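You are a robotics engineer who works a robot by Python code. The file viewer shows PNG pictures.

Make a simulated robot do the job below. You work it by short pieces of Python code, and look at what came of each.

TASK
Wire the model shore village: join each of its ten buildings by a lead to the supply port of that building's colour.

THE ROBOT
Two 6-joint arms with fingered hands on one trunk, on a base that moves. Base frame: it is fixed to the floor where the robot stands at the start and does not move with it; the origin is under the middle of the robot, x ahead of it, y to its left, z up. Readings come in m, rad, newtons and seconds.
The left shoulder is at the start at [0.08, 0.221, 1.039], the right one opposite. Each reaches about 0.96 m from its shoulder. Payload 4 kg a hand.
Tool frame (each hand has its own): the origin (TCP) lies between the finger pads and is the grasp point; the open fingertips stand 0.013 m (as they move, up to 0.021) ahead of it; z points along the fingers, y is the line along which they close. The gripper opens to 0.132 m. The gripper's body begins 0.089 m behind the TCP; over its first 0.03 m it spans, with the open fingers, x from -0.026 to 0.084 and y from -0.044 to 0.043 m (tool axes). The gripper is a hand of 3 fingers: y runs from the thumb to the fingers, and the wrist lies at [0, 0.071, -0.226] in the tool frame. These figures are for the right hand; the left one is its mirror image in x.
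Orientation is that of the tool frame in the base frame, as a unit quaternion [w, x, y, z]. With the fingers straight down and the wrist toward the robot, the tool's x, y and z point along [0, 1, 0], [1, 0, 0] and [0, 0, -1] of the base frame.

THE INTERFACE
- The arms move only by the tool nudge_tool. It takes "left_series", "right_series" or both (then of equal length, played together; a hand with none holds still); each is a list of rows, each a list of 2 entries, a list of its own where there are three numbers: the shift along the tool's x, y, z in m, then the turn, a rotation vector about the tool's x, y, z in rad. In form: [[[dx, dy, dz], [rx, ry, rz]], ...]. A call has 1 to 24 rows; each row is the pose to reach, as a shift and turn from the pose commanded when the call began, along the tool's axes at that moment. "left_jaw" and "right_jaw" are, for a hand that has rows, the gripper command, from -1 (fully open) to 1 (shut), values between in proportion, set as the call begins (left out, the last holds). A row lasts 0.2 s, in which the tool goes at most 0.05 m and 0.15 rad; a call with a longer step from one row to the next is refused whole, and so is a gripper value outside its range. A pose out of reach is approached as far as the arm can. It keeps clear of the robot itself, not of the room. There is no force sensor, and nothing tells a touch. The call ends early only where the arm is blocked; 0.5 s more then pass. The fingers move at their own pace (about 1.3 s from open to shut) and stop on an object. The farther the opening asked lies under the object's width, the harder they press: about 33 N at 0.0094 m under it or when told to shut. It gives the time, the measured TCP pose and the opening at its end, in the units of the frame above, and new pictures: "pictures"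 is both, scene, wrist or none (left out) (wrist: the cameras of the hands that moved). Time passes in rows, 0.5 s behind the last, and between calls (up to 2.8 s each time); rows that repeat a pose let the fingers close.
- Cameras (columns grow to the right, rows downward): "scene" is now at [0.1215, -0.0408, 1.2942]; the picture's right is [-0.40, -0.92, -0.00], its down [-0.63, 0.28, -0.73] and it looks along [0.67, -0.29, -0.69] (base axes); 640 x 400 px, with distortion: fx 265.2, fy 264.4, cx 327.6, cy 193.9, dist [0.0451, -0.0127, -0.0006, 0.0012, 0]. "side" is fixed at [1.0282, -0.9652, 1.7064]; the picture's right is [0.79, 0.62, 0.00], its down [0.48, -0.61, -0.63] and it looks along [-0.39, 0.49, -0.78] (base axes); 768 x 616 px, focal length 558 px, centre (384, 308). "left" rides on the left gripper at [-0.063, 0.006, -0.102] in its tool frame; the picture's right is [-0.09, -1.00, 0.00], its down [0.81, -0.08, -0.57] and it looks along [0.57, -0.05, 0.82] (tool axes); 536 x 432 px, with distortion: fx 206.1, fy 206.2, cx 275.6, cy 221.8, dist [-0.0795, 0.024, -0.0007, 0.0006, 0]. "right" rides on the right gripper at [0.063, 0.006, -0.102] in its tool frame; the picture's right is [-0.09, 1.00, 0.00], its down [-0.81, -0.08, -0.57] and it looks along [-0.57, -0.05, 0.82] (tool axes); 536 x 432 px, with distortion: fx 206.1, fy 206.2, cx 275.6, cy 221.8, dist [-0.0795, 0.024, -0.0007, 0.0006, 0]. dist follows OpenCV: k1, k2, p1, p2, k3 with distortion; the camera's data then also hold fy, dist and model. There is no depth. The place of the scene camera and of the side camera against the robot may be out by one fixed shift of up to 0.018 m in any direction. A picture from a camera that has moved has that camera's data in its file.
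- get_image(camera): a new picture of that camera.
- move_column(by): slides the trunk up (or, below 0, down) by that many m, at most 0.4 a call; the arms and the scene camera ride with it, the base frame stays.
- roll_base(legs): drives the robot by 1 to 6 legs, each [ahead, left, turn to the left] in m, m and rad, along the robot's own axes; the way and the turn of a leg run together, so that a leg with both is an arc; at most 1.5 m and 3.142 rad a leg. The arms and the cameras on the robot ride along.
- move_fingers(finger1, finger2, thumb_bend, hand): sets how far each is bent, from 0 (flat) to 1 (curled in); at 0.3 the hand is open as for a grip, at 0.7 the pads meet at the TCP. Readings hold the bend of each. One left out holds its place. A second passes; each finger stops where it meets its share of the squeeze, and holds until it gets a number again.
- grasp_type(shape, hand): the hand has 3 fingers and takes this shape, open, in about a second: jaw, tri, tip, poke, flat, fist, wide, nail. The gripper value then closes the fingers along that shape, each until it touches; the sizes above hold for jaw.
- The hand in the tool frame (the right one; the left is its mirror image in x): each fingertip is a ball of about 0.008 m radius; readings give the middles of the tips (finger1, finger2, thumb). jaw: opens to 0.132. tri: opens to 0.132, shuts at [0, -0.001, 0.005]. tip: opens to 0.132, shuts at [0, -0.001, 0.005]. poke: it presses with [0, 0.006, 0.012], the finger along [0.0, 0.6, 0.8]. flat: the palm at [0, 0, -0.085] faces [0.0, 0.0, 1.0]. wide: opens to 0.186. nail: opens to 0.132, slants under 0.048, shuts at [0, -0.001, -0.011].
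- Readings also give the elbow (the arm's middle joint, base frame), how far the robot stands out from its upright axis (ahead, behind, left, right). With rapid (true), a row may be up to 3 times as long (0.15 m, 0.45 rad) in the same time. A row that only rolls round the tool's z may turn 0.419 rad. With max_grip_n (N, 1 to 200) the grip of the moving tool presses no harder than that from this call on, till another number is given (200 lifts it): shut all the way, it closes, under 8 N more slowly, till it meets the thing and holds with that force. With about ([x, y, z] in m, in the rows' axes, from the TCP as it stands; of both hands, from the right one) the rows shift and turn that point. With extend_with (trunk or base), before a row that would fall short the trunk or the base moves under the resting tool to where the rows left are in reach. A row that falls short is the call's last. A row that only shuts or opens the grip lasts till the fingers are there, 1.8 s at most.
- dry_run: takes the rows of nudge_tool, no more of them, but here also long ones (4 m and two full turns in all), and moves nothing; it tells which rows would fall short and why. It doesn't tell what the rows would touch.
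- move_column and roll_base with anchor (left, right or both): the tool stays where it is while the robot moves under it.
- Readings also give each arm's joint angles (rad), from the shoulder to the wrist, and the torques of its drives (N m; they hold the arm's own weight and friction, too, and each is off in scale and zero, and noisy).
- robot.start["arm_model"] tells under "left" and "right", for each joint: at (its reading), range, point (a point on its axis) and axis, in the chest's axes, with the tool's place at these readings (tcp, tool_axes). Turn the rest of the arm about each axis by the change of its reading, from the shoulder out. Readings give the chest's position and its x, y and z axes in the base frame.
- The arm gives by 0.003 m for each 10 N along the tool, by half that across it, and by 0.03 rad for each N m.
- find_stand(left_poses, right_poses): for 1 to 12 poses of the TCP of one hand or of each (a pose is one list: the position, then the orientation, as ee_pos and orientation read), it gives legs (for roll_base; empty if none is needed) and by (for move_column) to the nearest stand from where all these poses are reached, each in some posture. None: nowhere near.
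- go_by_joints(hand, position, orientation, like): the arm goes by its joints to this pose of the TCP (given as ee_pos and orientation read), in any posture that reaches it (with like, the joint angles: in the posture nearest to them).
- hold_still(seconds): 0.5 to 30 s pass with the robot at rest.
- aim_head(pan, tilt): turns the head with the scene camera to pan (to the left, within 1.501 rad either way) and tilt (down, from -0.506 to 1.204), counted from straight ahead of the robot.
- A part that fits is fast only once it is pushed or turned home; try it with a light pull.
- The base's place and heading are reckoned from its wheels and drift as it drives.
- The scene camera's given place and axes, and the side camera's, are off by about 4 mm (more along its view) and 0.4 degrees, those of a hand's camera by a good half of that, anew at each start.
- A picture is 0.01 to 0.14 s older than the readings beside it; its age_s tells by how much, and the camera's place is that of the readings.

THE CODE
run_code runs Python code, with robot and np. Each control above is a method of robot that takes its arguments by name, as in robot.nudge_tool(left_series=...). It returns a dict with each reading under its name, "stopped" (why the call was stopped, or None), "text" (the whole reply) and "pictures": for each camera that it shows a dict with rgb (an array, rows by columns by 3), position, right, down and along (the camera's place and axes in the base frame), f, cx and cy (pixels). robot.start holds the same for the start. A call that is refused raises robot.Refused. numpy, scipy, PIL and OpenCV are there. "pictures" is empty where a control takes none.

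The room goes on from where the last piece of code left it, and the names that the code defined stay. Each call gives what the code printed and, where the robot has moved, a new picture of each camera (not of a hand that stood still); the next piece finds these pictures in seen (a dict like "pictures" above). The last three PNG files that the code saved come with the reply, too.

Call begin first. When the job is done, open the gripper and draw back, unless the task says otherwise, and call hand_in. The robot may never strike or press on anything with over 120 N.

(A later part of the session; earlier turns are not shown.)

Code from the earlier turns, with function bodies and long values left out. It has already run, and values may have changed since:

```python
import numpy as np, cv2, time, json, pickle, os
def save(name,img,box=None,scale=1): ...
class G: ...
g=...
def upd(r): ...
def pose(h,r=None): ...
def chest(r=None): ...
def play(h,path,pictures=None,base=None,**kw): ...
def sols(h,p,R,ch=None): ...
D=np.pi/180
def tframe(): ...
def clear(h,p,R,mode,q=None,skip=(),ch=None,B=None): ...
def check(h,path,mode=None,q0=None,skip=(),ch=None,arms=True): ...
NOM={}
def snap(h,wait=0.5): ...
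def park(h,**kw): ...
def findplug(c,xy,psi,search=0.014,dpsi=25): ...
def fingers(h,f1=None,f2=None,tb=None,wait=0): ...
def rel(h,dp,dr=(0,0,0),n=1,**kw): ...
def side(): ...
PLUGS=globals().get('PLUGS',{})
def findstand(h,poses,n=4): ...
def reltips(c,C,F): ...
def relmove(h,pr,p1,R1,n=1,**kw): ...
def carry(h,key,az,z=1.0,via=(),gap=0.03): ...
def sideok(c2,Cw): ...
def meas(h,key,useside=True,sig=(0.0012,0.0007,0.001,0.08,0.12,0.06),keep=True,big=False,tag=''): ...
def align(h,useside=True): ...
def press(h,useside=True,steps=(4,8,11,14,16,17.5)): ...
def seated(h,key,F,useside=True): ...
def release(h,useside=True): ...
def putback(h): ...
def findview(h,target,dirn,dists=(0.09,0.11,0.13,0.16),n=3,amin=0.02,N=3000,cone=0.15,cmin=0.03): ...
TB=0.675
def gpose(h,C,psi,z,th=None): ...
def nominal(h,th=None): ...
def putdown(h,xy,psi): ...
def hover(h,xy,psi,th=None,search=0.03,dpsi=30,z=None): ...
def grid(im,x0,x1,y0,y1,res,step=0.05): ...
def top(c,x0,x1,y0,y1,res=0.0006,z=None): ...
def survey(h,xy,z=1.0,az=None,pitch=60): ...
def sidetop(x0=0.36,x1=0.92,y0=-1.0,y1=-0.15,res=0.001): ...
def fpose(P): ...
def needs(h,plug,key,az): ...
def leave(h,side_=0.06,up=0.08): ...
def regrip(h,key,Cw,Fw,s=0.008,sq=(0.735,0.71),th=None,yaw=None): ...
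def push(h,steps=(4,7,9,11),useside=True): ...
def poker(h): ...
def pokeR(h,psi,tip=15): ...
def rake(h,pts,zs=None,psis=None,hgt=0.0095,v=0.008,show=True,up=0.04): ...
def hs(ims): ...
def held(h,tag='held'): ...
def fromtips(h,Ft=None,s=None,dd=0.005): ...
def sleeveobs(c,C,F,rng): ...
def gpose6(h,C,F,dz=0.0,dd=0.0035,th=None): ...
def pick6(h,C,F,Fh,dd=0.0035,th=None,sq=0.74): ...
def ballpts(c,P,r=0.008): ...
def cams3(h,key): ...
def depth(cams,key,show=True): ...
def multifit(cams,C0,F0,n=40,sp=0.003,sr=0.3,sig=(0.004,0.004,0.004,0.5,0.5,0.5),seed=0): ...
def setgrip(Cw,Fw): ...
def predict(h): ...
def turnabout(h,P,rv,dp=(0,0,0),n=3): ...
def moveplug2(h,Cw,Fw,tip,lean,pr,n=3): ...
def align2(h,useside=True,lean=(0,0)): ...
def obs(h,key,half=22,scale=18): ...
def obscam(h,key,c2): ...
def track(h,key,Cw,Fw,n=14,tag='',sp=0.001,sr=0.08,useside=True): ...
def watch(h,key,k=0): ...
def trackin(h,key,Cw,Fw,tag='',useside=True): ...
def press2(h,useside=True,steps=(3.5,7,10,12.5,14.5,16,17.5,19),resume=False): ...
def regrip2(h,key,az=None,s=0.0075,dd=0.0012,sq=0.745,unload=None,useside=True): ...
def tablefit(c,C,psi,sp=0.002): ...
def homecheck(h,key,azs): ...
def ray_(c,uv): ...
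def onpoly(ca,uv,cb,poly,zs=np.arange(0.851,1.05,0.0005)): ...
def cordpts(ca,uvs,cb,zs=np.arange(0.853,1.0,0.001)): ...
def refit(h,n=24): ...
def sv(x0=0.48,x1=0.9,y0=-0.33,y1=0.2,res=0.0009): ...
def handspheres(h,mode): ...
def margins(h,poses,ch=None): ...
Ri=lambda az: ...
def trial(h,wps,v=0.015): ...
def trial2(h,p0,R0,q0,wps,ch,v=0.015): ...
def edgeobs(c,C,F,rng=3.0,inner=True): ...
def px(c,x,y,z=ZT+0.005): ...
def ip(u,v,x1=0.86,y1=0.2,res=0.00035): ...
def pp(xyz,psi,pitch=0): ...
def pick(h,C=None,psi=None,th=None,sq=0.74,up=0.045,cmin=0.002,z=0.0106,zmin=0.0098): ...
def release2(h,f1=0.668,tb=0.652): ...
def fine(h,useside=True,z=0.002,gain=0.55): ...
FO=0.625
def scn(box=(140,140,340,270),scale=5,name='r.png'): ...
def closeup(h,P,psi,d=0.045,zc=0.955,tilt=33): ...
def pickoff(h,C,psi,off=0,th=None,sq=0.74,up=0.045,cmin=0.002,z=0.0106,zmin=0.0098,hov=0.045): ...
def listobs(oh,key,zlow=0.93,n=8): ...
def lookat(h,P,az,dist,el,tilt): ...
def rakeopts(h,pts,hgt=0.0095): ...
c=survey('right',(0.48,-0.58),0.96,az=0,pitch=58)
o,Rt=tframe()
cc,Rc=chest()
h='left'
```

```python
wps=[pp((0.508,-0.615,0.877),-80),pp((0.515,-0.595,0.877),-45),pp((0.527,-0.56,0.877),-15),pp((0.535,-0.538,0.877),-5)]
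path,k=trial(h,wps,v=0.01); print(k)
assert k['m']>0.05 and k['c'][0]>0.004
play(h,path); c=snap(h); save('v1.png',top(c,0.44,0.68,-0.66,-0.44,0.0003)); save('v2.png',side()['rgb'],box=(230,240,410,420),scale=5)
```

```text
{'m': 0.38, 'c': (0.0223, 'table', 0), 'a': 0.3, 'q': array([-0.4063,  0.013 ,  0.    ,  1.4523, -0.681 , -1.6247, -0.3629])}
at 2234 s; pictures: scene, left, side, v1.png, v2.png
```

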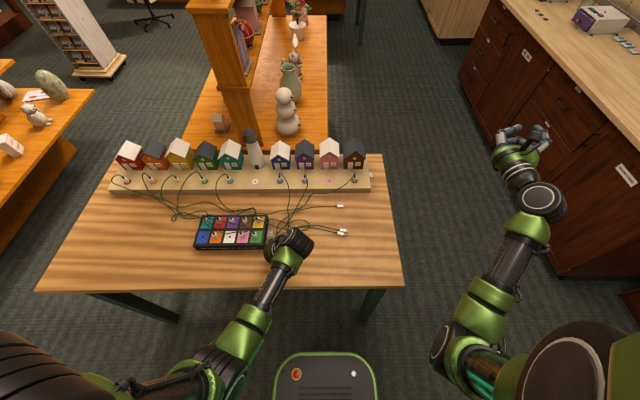

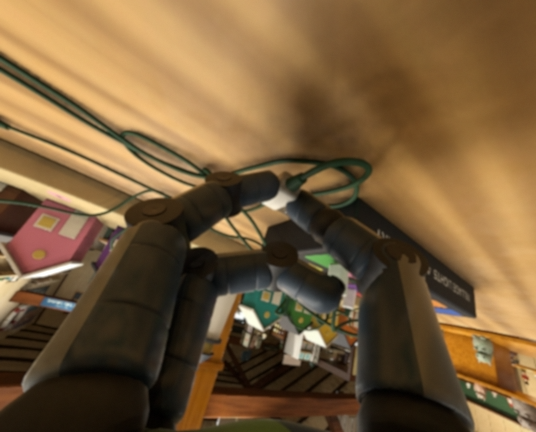

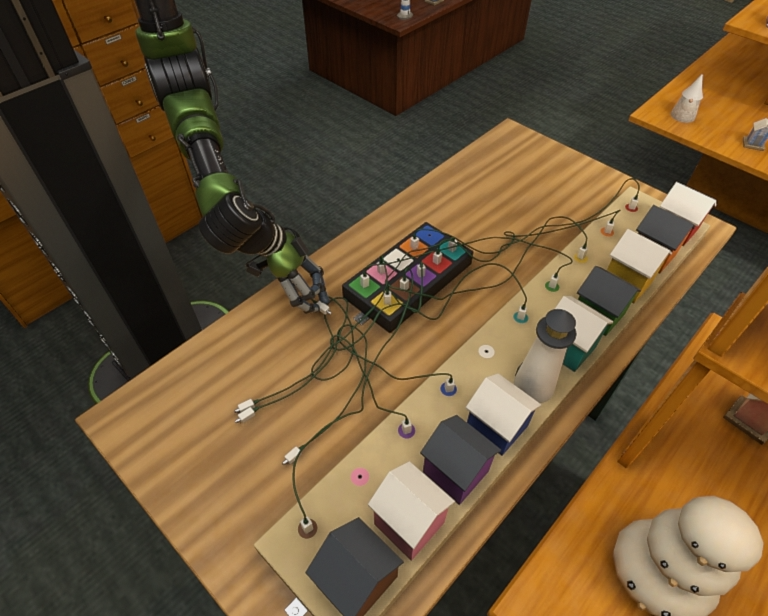

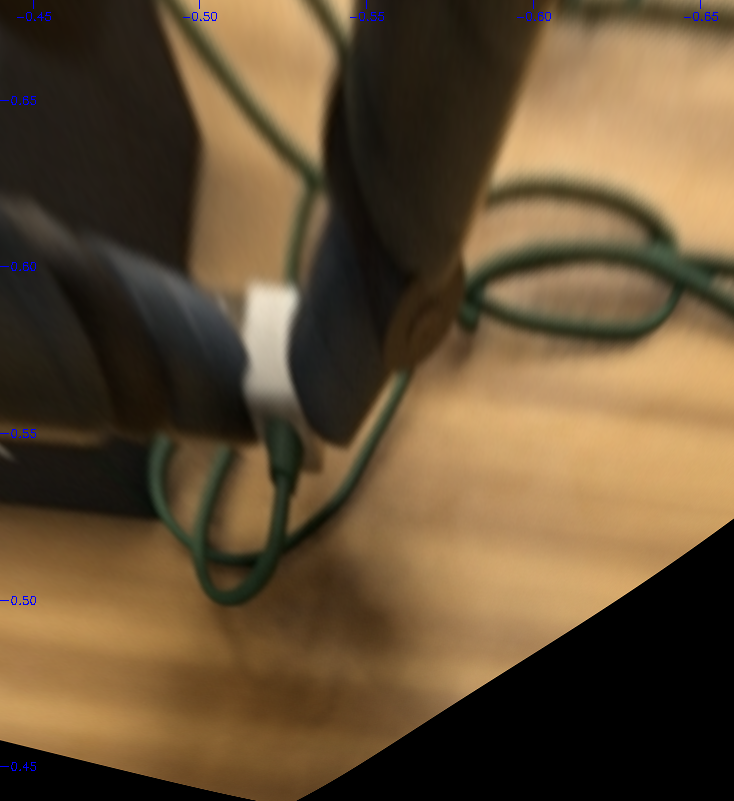

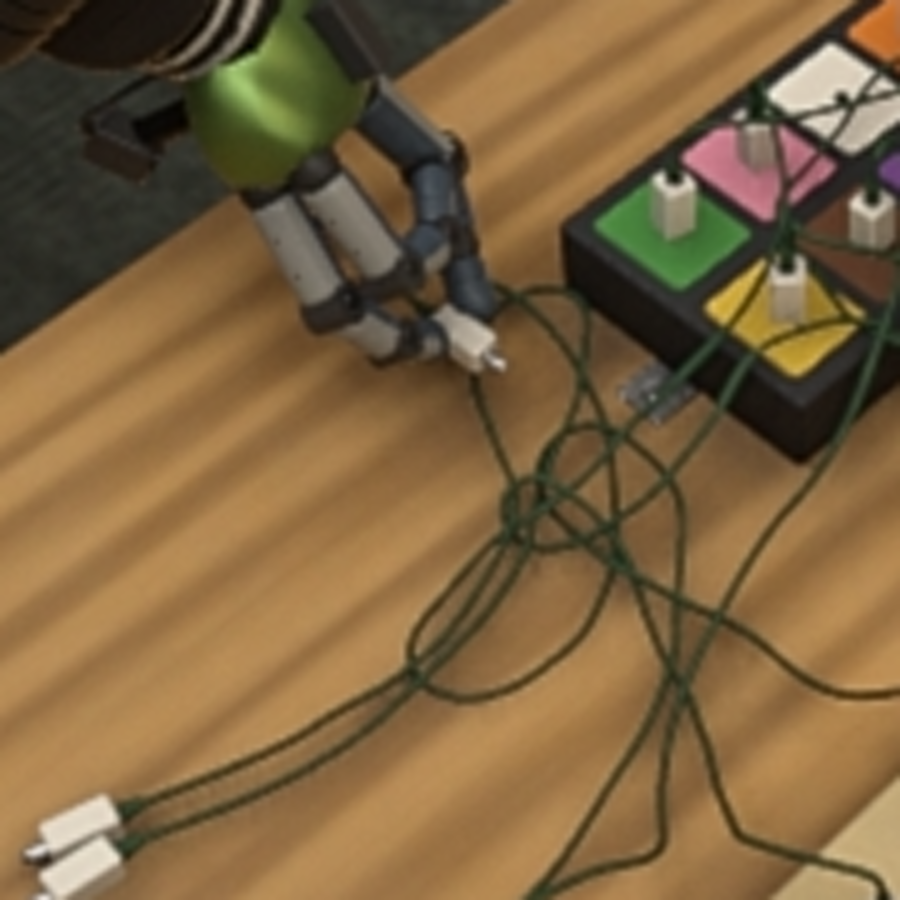

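```python
wps=[pp((0.545,-0.537,0.872),-5),pp((0.545,-0.537,0.8585),-5)]
path,k=trial(h,wps,v=0.005); print(k)
k2=check(h,path,skip=('table',)); print(k2); assert k2['c'][0]>0.004
play(h,path); fingers(h,0.66,None,0.66); rel(h,[-0.01,0,0.05],n=5); park(h)
c=survey('right',(0.48,-0.58),0.96,az=0,pitch=58)
save('v1.png',top(c,0.44,0.68,-0.72,-0.47,0.0003))
```

```text
{'m': 0.39, 'c': (0.0056, 'table', 0), 'a': 0.308, 'q': array([-0.3899,  0.0465,  0.    ,  1.3595, -0.6824, -1.5685, -0.3382])}
{'m': 0.39, 'c': (0.0206, 'supply', 17), 'a': 0.308, 'q': array([-0.3899,  0.0465,  0.    ,  1.3595, -0.6824, -1.5685, -0.3382])}
at 2252 s; pictures: scene, right, left, side, v1.png
```

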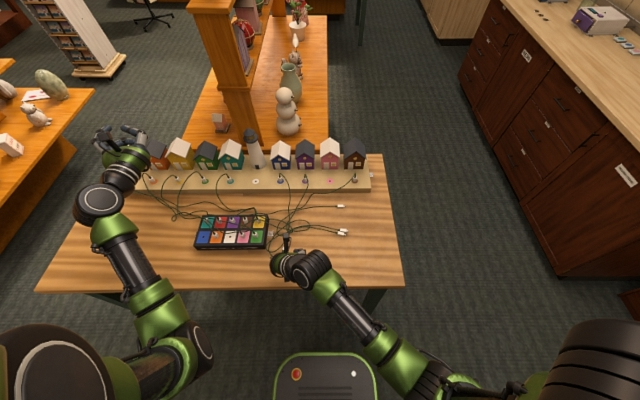

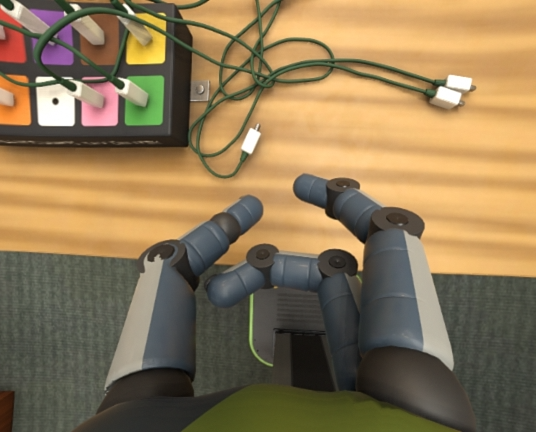

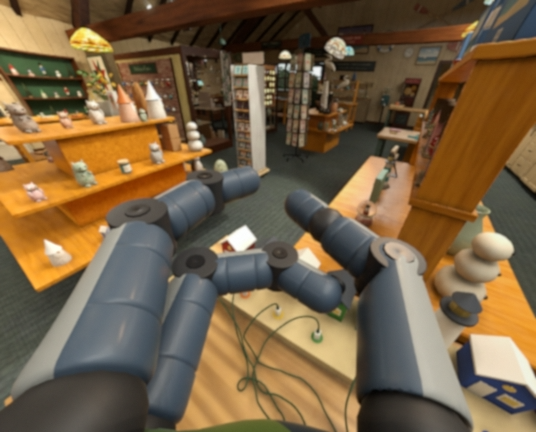

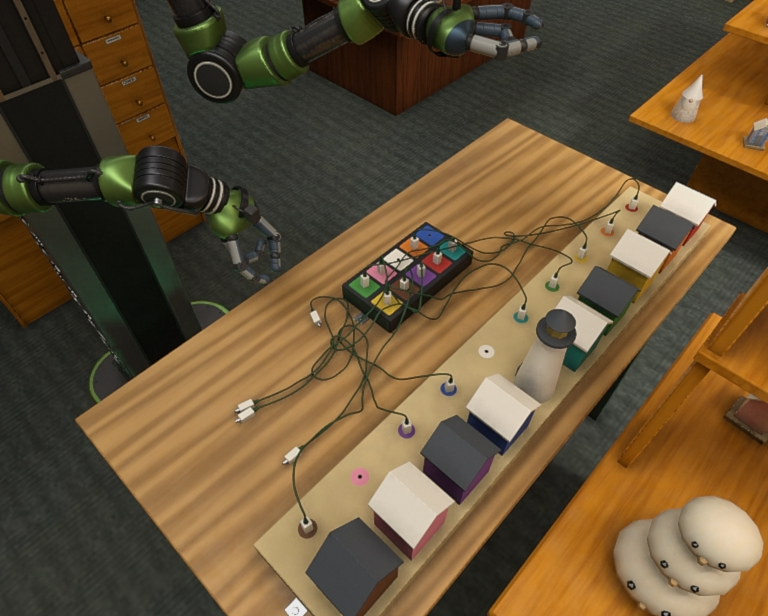

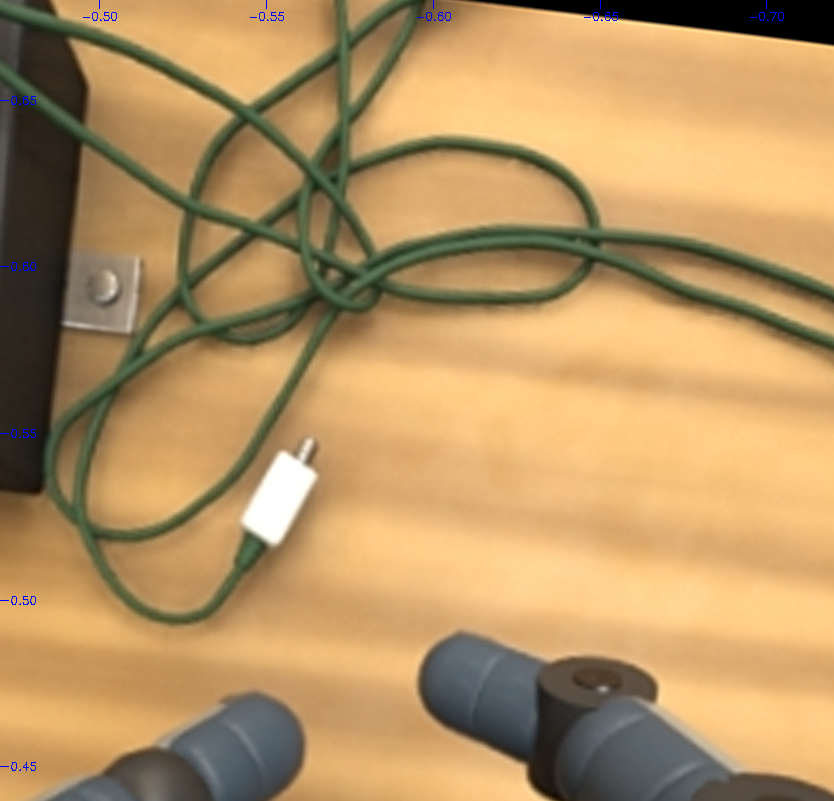

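```python
PLUGS['Ab']=findplug(c,(0.531,-0.554),-30*D,0.008,15)[:2]; print(PLUGS['Ab'][0],PLUGS['Ab'][1]/D)
for off in (0,8,14):
    ps=[gpose('left',PLUGS['Ab'][0],PLUGS['Ab'][1]+off*D,z) for z in (0.0107,0.045)]
    print(off,margins('left',ps),clear('left',*ps[0],'pinch',skip=('table',)))
poker('right')
_pokeR=pokeR
def pokeR(h,psi,tip=None): return _pokeR(h,psi,tip or g.ptilt)
for g.ptilt in (15,30):
    print(g.ptilt); rakeopts('right',[(0.558,-0.538),(0.55,-0.57),(0.52,-0.62),(0.49,-0.65)])
    print(); rakeopts('right',[(0.62,-0.62),(0.645,-0.65)])
g.ptilt=15
```

```text
[ 0.5308 -0.5532  0.857 ] -29.879936662943674
0 [0.86, 0.79] (0.010711826469603059, 'supply', 18)
8 [0.74, 0.66] (0.01834767736591854, 'supply', 18)
14 [0.65, 0.57] (0.02432725030141415, 'supply', 18)
15
-180 0.218 (-0.0083, 'supply', 15) cam [ 0.61 -0.51  0.98] thumb [ 0.546 -0.455  0.884] f2 [ 0.533 -0.468  0.93 ]
100 0.45 (0.0077, 'supply', 15) cam [ 0.594 -0.584  0.98 ] thumb [ 0.638 -0.512  0.884] f2 [ 0.622 -0.501  0.93 ]
120 -8 (-0.008287792488147531, 'supply', 15) cam [ 0.608 -0.569  0.98 ] thumb [ 0.624 -0.486  0.884] f2 [ 0.606 -0.482  0.93 ]
140 0.538 (-0.0083, 'supply', 15) cam [ 0.615 -0.55   0.98 ] thumb [ 0.602 -0.467  0.884] f2 [ 0.584 -0.469  0.93 ]
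160 0.544 (-0.009, 'Sgreen', 16) cam [ 0.616 -0.53   0.98 ] thumb [ 0.575 -0.456  0.884] f2 [ 0.558 -0.464  0.93 ]

100 -9 (0.056846090513401976, 'base', 17) cam [ 0.656 -0.666  0.98 ] thumb [ 0.7   -0.594  0.884] f2 [ 0.684 -0.583  0.93 ]
120 -9 (0.06755977451905223, 'supply', 16) cam [ 0.67  -0.651  0.98 ] thumb [ 0.686 -0.568  0.884] f2 [ 0.668 -0.564  0.93 ]
140 -9 (0.03889903270975806, 'supply', 17) cam [ 0.677 -0.632  0.98 ] thumb [ 0.664 -0.549  0.884] f2 [ 0.646 -0.551  0.93 ]
30
-180 0.311 (0.0055, 'Sgreen', 17) cam [ 0.61  -0.542  0.983] thumb [ 0.546 -0.464  0.905] f2 [ 0.533 -0.489  0.946]
80 0.436 (0.0266, 'supply', 11) cam [ 0.545 -0.588  0.983] thumb [ 0.633 -0.539  0.905] f2 [ 0.611 -0.522  0.946]
100 0.743 (0.016, 'supply', 14) cam [ 0.563 -0.59   0.983] thumb [ 0.629 -0.513  0.905] f2 [ 0.602 -0.505  0.946]
120 -8 (9, None, None) cam [ 0.58  -0.585  0.983] thumb [ 0.616 -0.491  0.905] f2 [ 0.588 -0.492  0.946]
140 0.842 (0.0056, 'supply', 14) cam [ 0.595 -0.574  0.983] thumb [ 0.596 -0.474  0.905] f2 [ 0.571 -0.484  0.946]
160 0.713 (-0.009, 'Sgreen', 16) cam [ 0.605 -0.56   0.983] thumb [ 0.572 -0.464  0.905] f2 [ 0.551 -0.483  0.946]

80 0.265 (0.0431, 'base', 14) cam [ 0.607 -0.67   0.983] thumb [ 0.695 -0.621  0.905] f2 [ 0.673 -0.604  0.946]
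100 0.611 (0.0496, 'base', 14) cam [ 0.625 -0.672  0.983] thumb [ 0.691 -0.595  0.905] f2 [ 0.664 -0.587  0.946]
120 -8 (9, None, None) cam [ 0.642 -0.667  0.983] thumb [ 0.678 -0.573  0.905] f2 [ 0.65  -0.574  0.946]
140 0.527 (0.0525, 'supply', 14) cam [ 0.657 -0.656  0.983] thumb [ 0.658 -0.556  0.905] f2 [ 0.633 -0.566  0.946]
160 -9 (0.04580443111774574, 'supply', 14) cam [ 0.667 -0.642  0.983] thumb [ 0.634 -0.546  0.905] f2 [ 0.613 -0.565  0.946]
at 2254 s; pictures: scene, right, side
```

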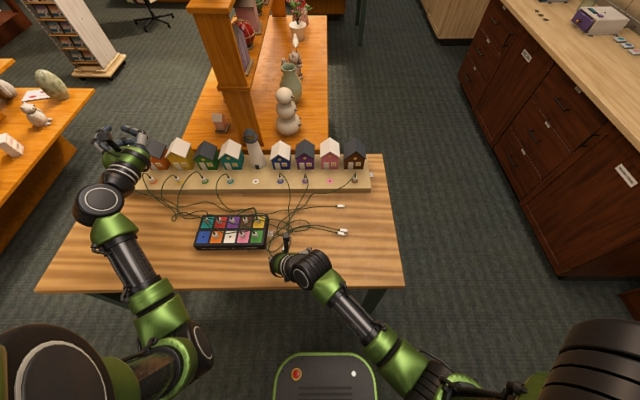

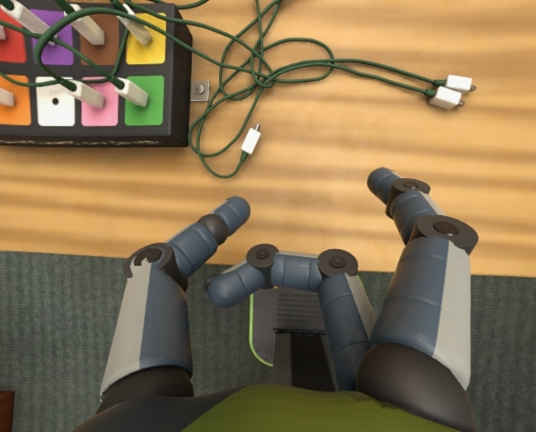

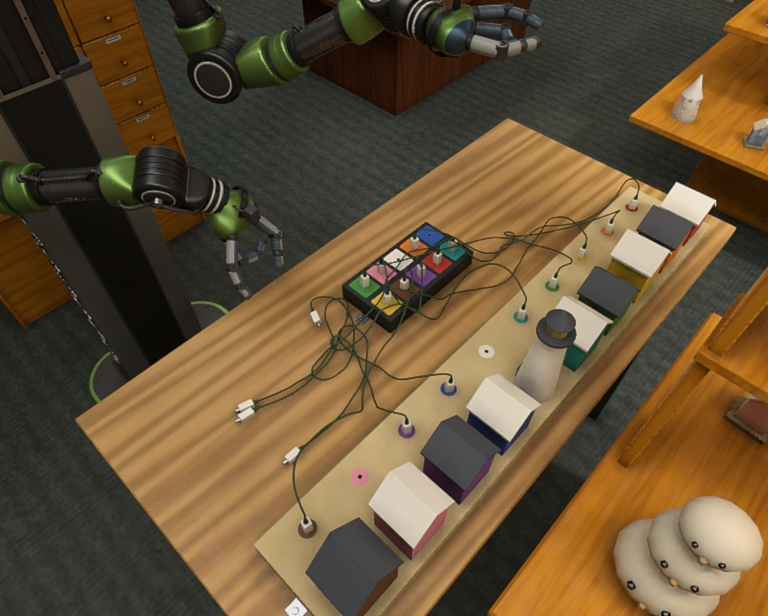

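```python
g.ptilt=30
rake('right',[(0.507,-0.524),(0.484,-0.535)],v=0.004,psis=[180,170,100,80])
c=survey('right',(0.48,-0.58),0.96,az=0,pitch=58)
save('v1.png',top(c,0.44,0.68,-0.72,-0.47,0.0003))
```

```text
rake psi 170
start err [-1.  -0.2 -1.3]
at 2265 s; pictures: scene, side, r.png, v1.png
```

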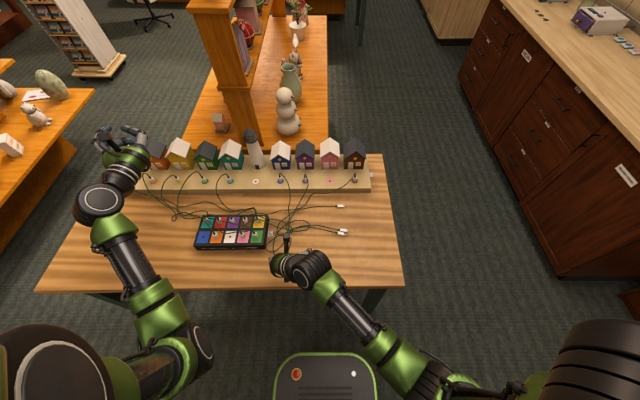

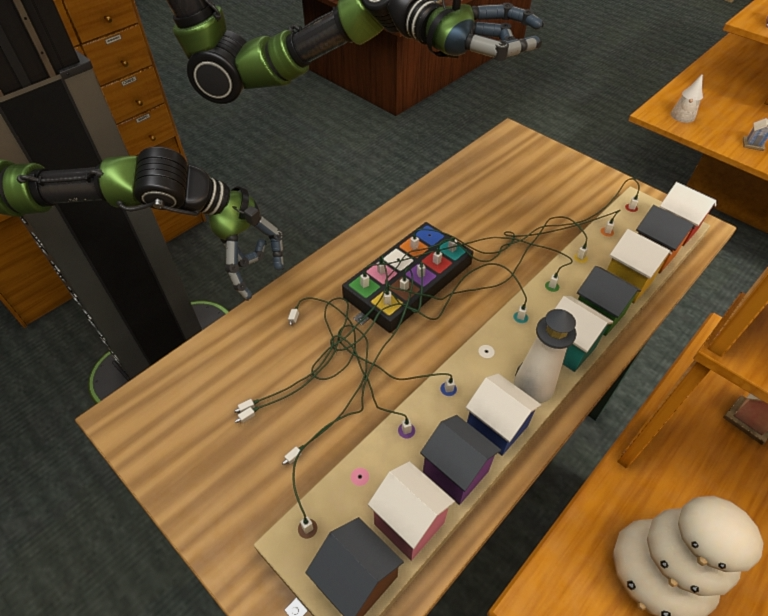

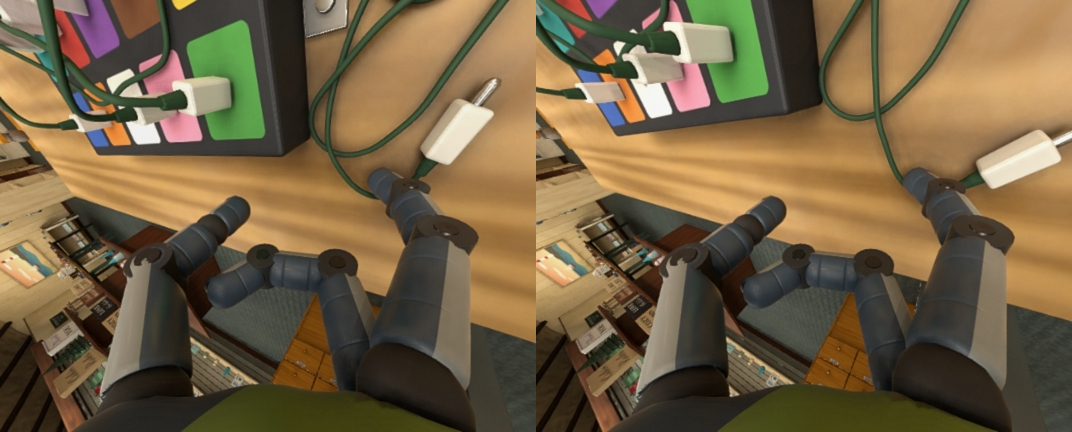

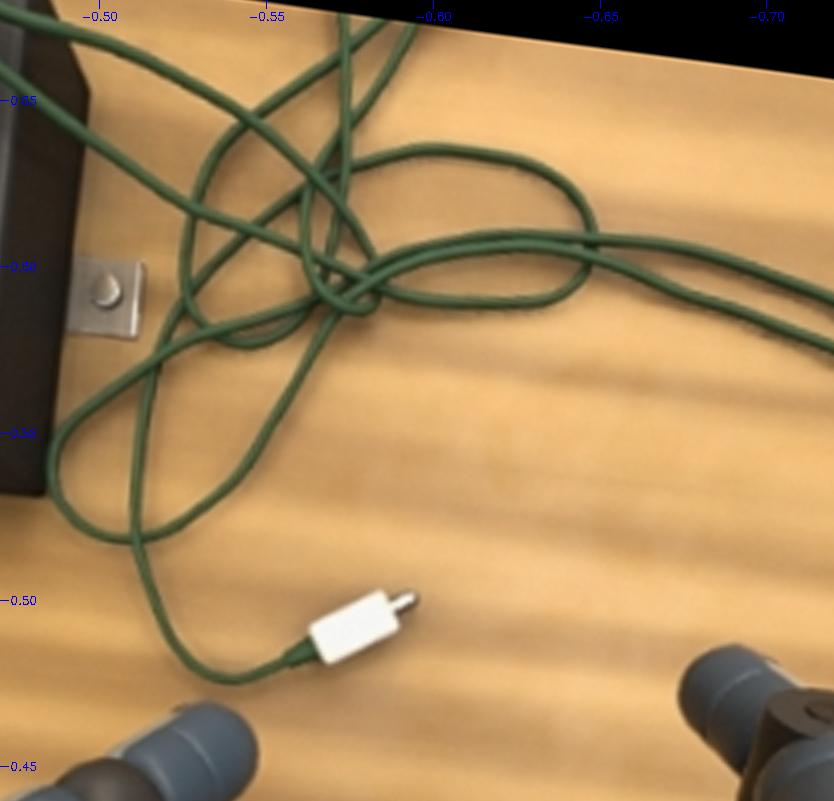

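```python
rake('right',[(0.556,-0.534),(0.553,-0.58),(0.54,-0.63),(0.525,-0.665)],v=0.005,psis=[80,90,100])
c=survey('right',(0.48,-0.60),0.96,az=0,pitch=58)
save('v1.png',top(c,0.44,0.68,-0.76,-0.47,0.0003))
```

```text
rake psi 90
start err [0.4 0.5 0.7]
at 2301 s; pictures: scene, right, side, r.png, v1.png
```

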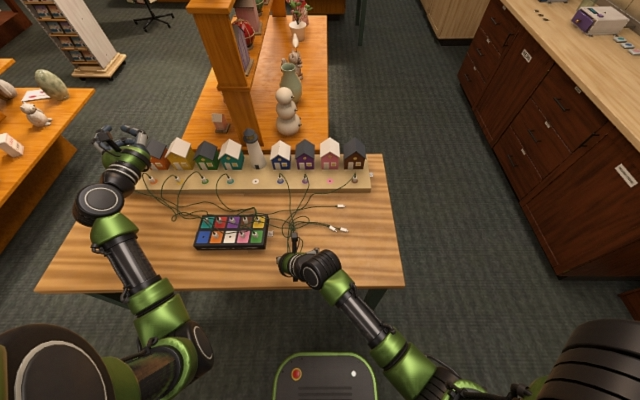

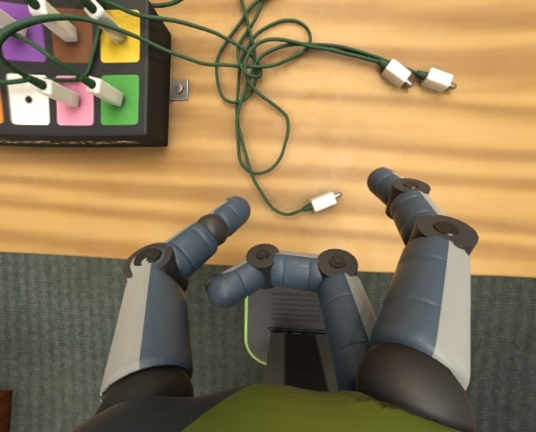

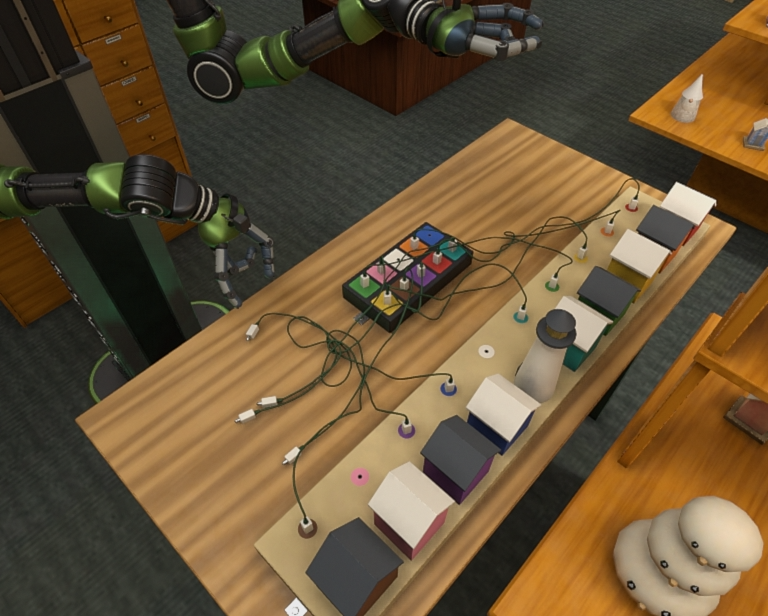

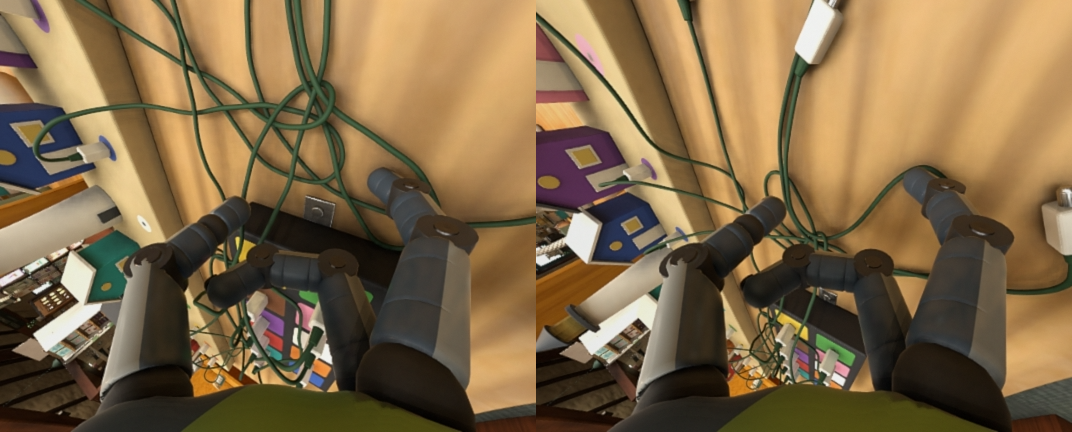

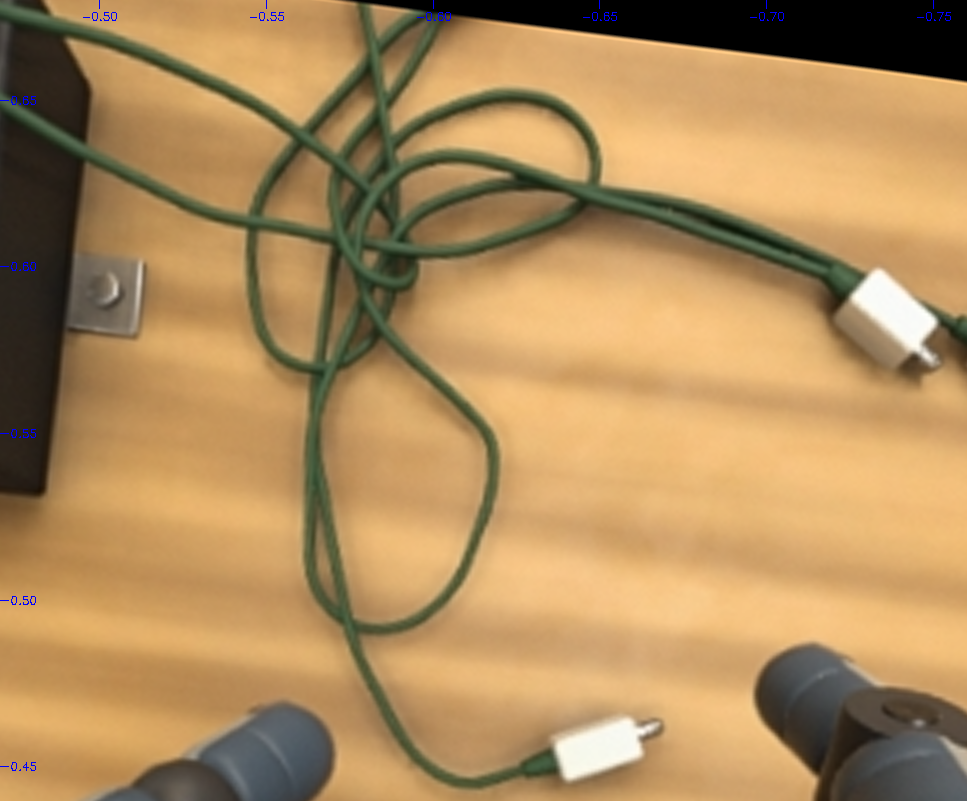

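```python
rake('right',[(0.641,-0.626),(0.66,-0.645),(0.675,-0.67)],v=0.004,psis=[80,90,100,110])
c=survey('right',(0.50,-0.60),0.975,az=0,pitch=58)
save('v1.png',top(c,0.44,0.72,-0.76,-0.47,0.0003))
```

```text
Traceback (most recent call last):
  File "code342", line 1, in <module>
    rake('right',[(0.641,-0.626),(0.66,-0.645),(0.675,-0.67)],v=0.004,psis=[80,90,100,110])
    ~~~~^^^^^^^^^^^^^^^^^^^^^^^^^^^^^^^^^^^^^^^^^^^^^^^^^^^^^^^^^^^^^^^^^^^^^^^^^^^^^^^^^^^
TypeError: 'NoneType' object is not subscriptable
at 2301 s; pictures: none, as the robot has not moved
```

```python
pts=[(0.641,-0.626),(0.66,-0.645),(0.675,-0.67)]
for g.ptilt in (15,30): rakeopts('right',pts); print()
```

```text
100 -8 (0.021387763280747433, 'base', 14) cam [ 0.646 -0.678  0.983] thumb [ 0.712 -0.601  0.905] f2 [ 0.685 -0.593  0.946]
120 -8 (9, None, None) cam [ 0.663 -0.673  0.983] thumb [ 0.699 -0.579  0.905] f2 [ 0.671 -0.58   0.946]
140 -9 (0.06193971451605119, 'supply', 14) cam [ 0.678 -0.662  0.983] thumb [ 0.679 -0.562  0.905] f2 [ 0.654 -0.572  0.946]
at 2301 s; pictures: none, as the robot has not moved
```

```python
upd(robot.move_column(by=-0.08,anchor='right')); print(chest()[0],pose('right')[0])
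g.ptilt=30; rakeopts('right',pts)
rake('right',pts,v=0.004,psis=[80,90,100,110,130,140])
c=survey('right',(0.50,-0.60),0.975,az=0,pitch=58)
save('v1.png',top(c,0.44,0.72,-0.76,-0.47,0.0003))
```

```text
[-0.0028 -0.6355  1.4595] [ 0.4489 -0.6019  0.9595]
-180 -9 (0.05179651427096114, 'supply', 14) cam [ 0.693 -0.63   0.983] thumb [ 0.629 -0.552  0.905] f2 [ 0.616 -0.577  0.946]
60 0.47 (0.0177, 'base', 14) cam [ 0.611 -0.669  0.983] thumb [ 0.711 -0.653  0.905] f2 [ 0.696 -0.629  0.946]
80 0.801 (0.0165, 'base', 14) cam [ 0.628 -0.676  0.983] thumb [ 0.716 -0.627  0.905] f2 [ 0.694 -0.61   0.946]
100 0.35 (0.0214, 'base', 14) cam [ 0.646 -0.678  0.983] thumb [ 0.712 -0.601  0.905] f2 [ 0.685 -0.593  0.946]
120 0.257 (0.0341, 'base', 14) cam [ 0.663 -0.673  0.983] thumb [ 0.699 -0.579  0.905] f2 [ 0.671 -0.58   0.946]
140 0.852 (0.054, 'base', 14) cam [ 0.678 -0.662  0.983] thumb [ 0.679 -0.562  0.905] f2 [ 0.654 -0.572  0.946]
160 0.604 (0.0494, 'supply', 14) cam [ 0.688 -0.648  0.983] thumb [ 0.655 -0.552  0.905] f2 [ 0.634 -0.571  0.946]
rake psi 130
start err [-0.4 -0.2 -1.5]
at 2317 s; pictures: scene, right, left, side, r.png, v1.png
```

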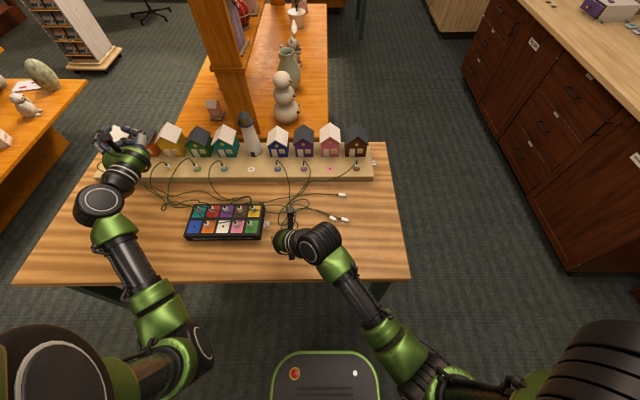

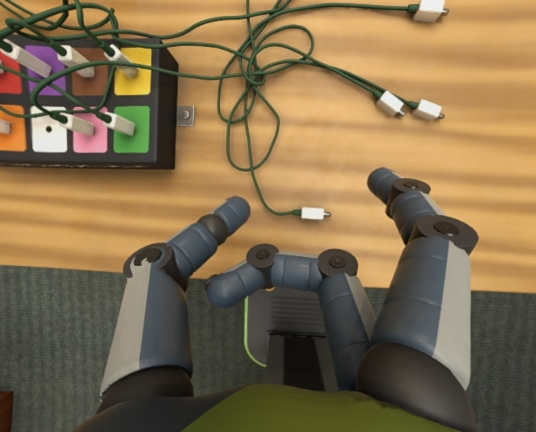

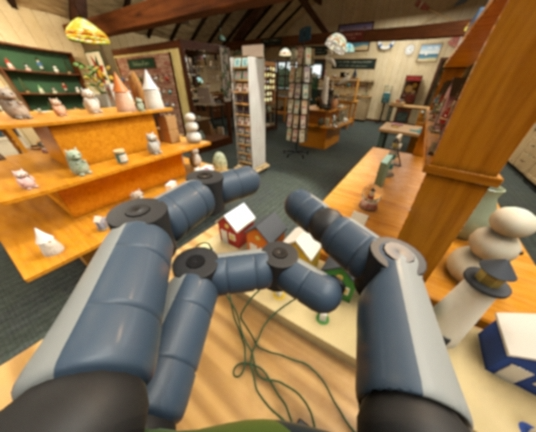

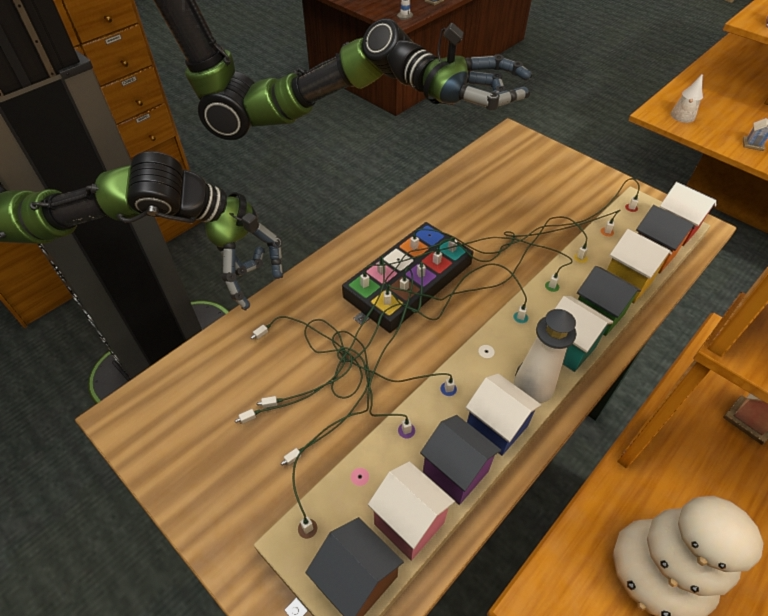

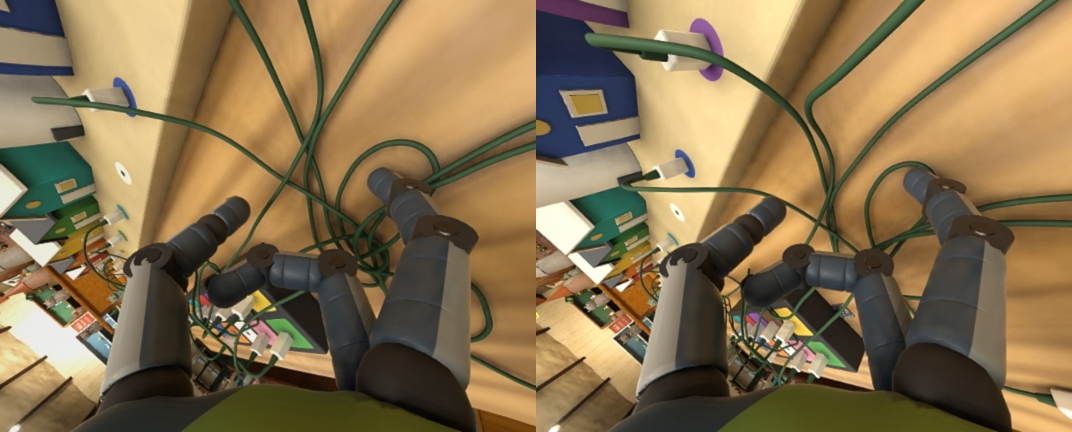

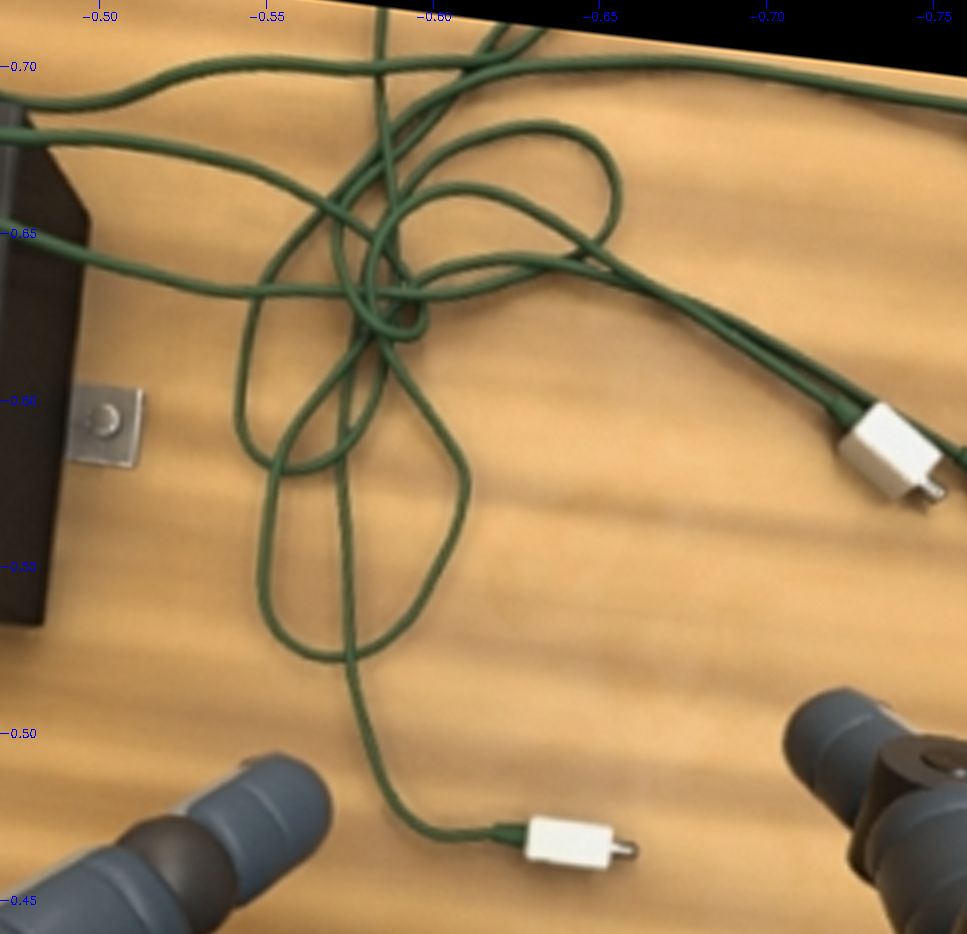

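```python
rake('right',[(0.668,-0.633),(0.668,-0.68),(0.665,-0.735)],v=0.004,psis=[60,70,80,90,100,110,130,140])
c=survey('right',(0.52,-0.60),0.985,az=0,pitch=58)
save('v1.png',top(c,0.44,0.74,-0.78,-0.47,0.0003))
```

```text
rake psi 130
start err [ 0.7 -0.9 -2. ]
at 2333 s; pictures: scene, right, side, r.png, v1.png
```

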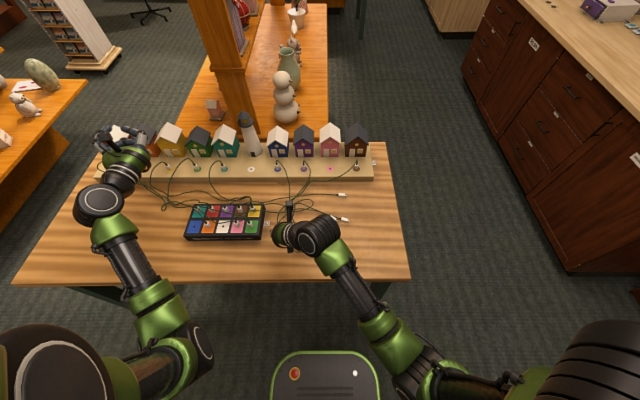

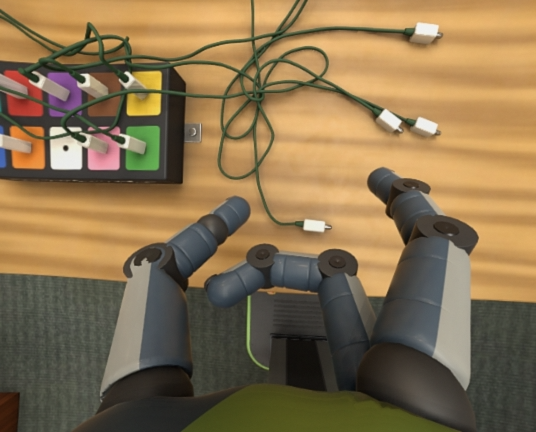

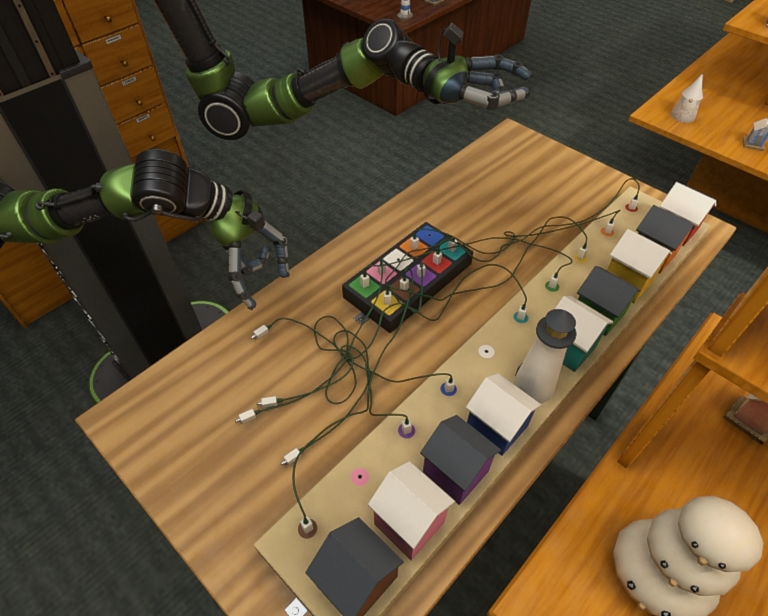

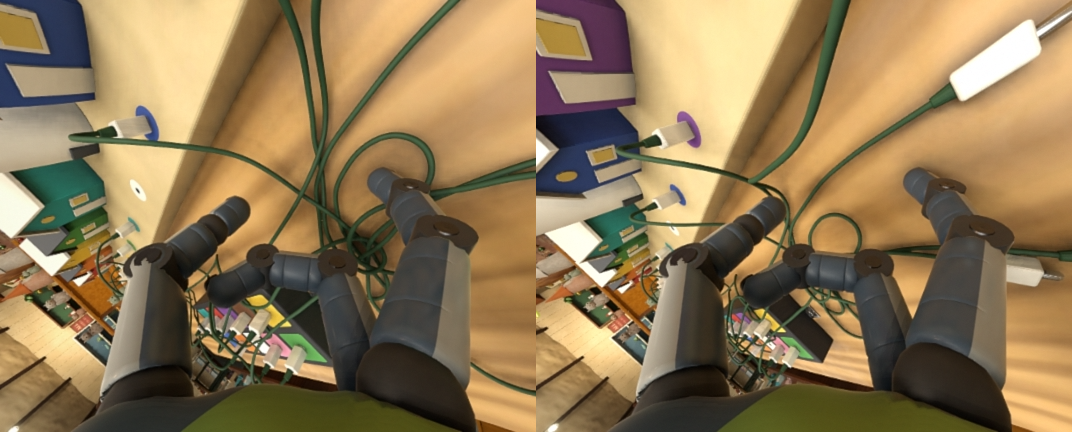

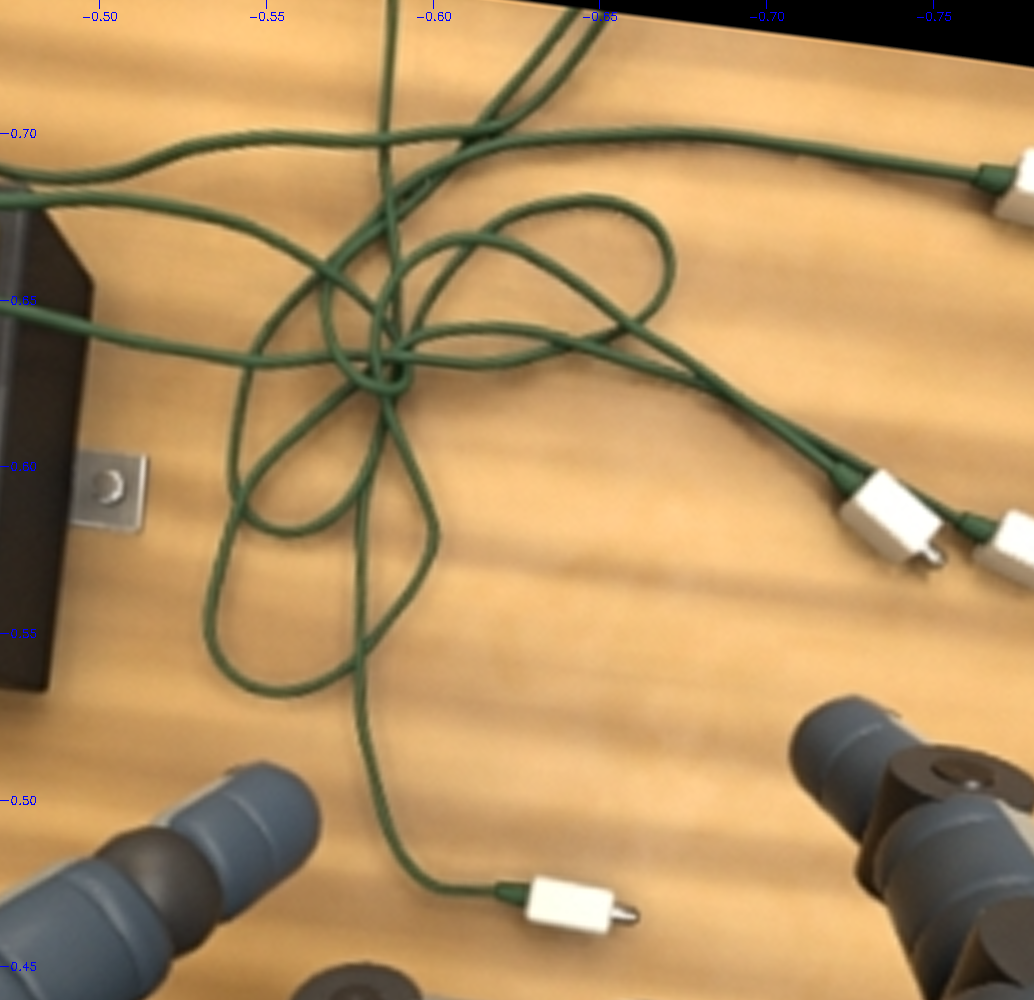

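```python
rake('right',[(0.663,-0.648),(0.665,-0.69),(0.66,-0.745)],v=0.004,psis=[60,70,80,90,100,110,130,140],hgt=0.0072)
c=survey('right',(0.52,-0.60),0.985,az=0,pitch=58)
save('v1.png',top(c,0.44,0.74,-0.78,-0.47,0.0003))
```

```text
rake psi 130
start err [ 0.8  1.6 -2.9]
at 2350 s; pictures: scene, side, r.png, v1.png
```

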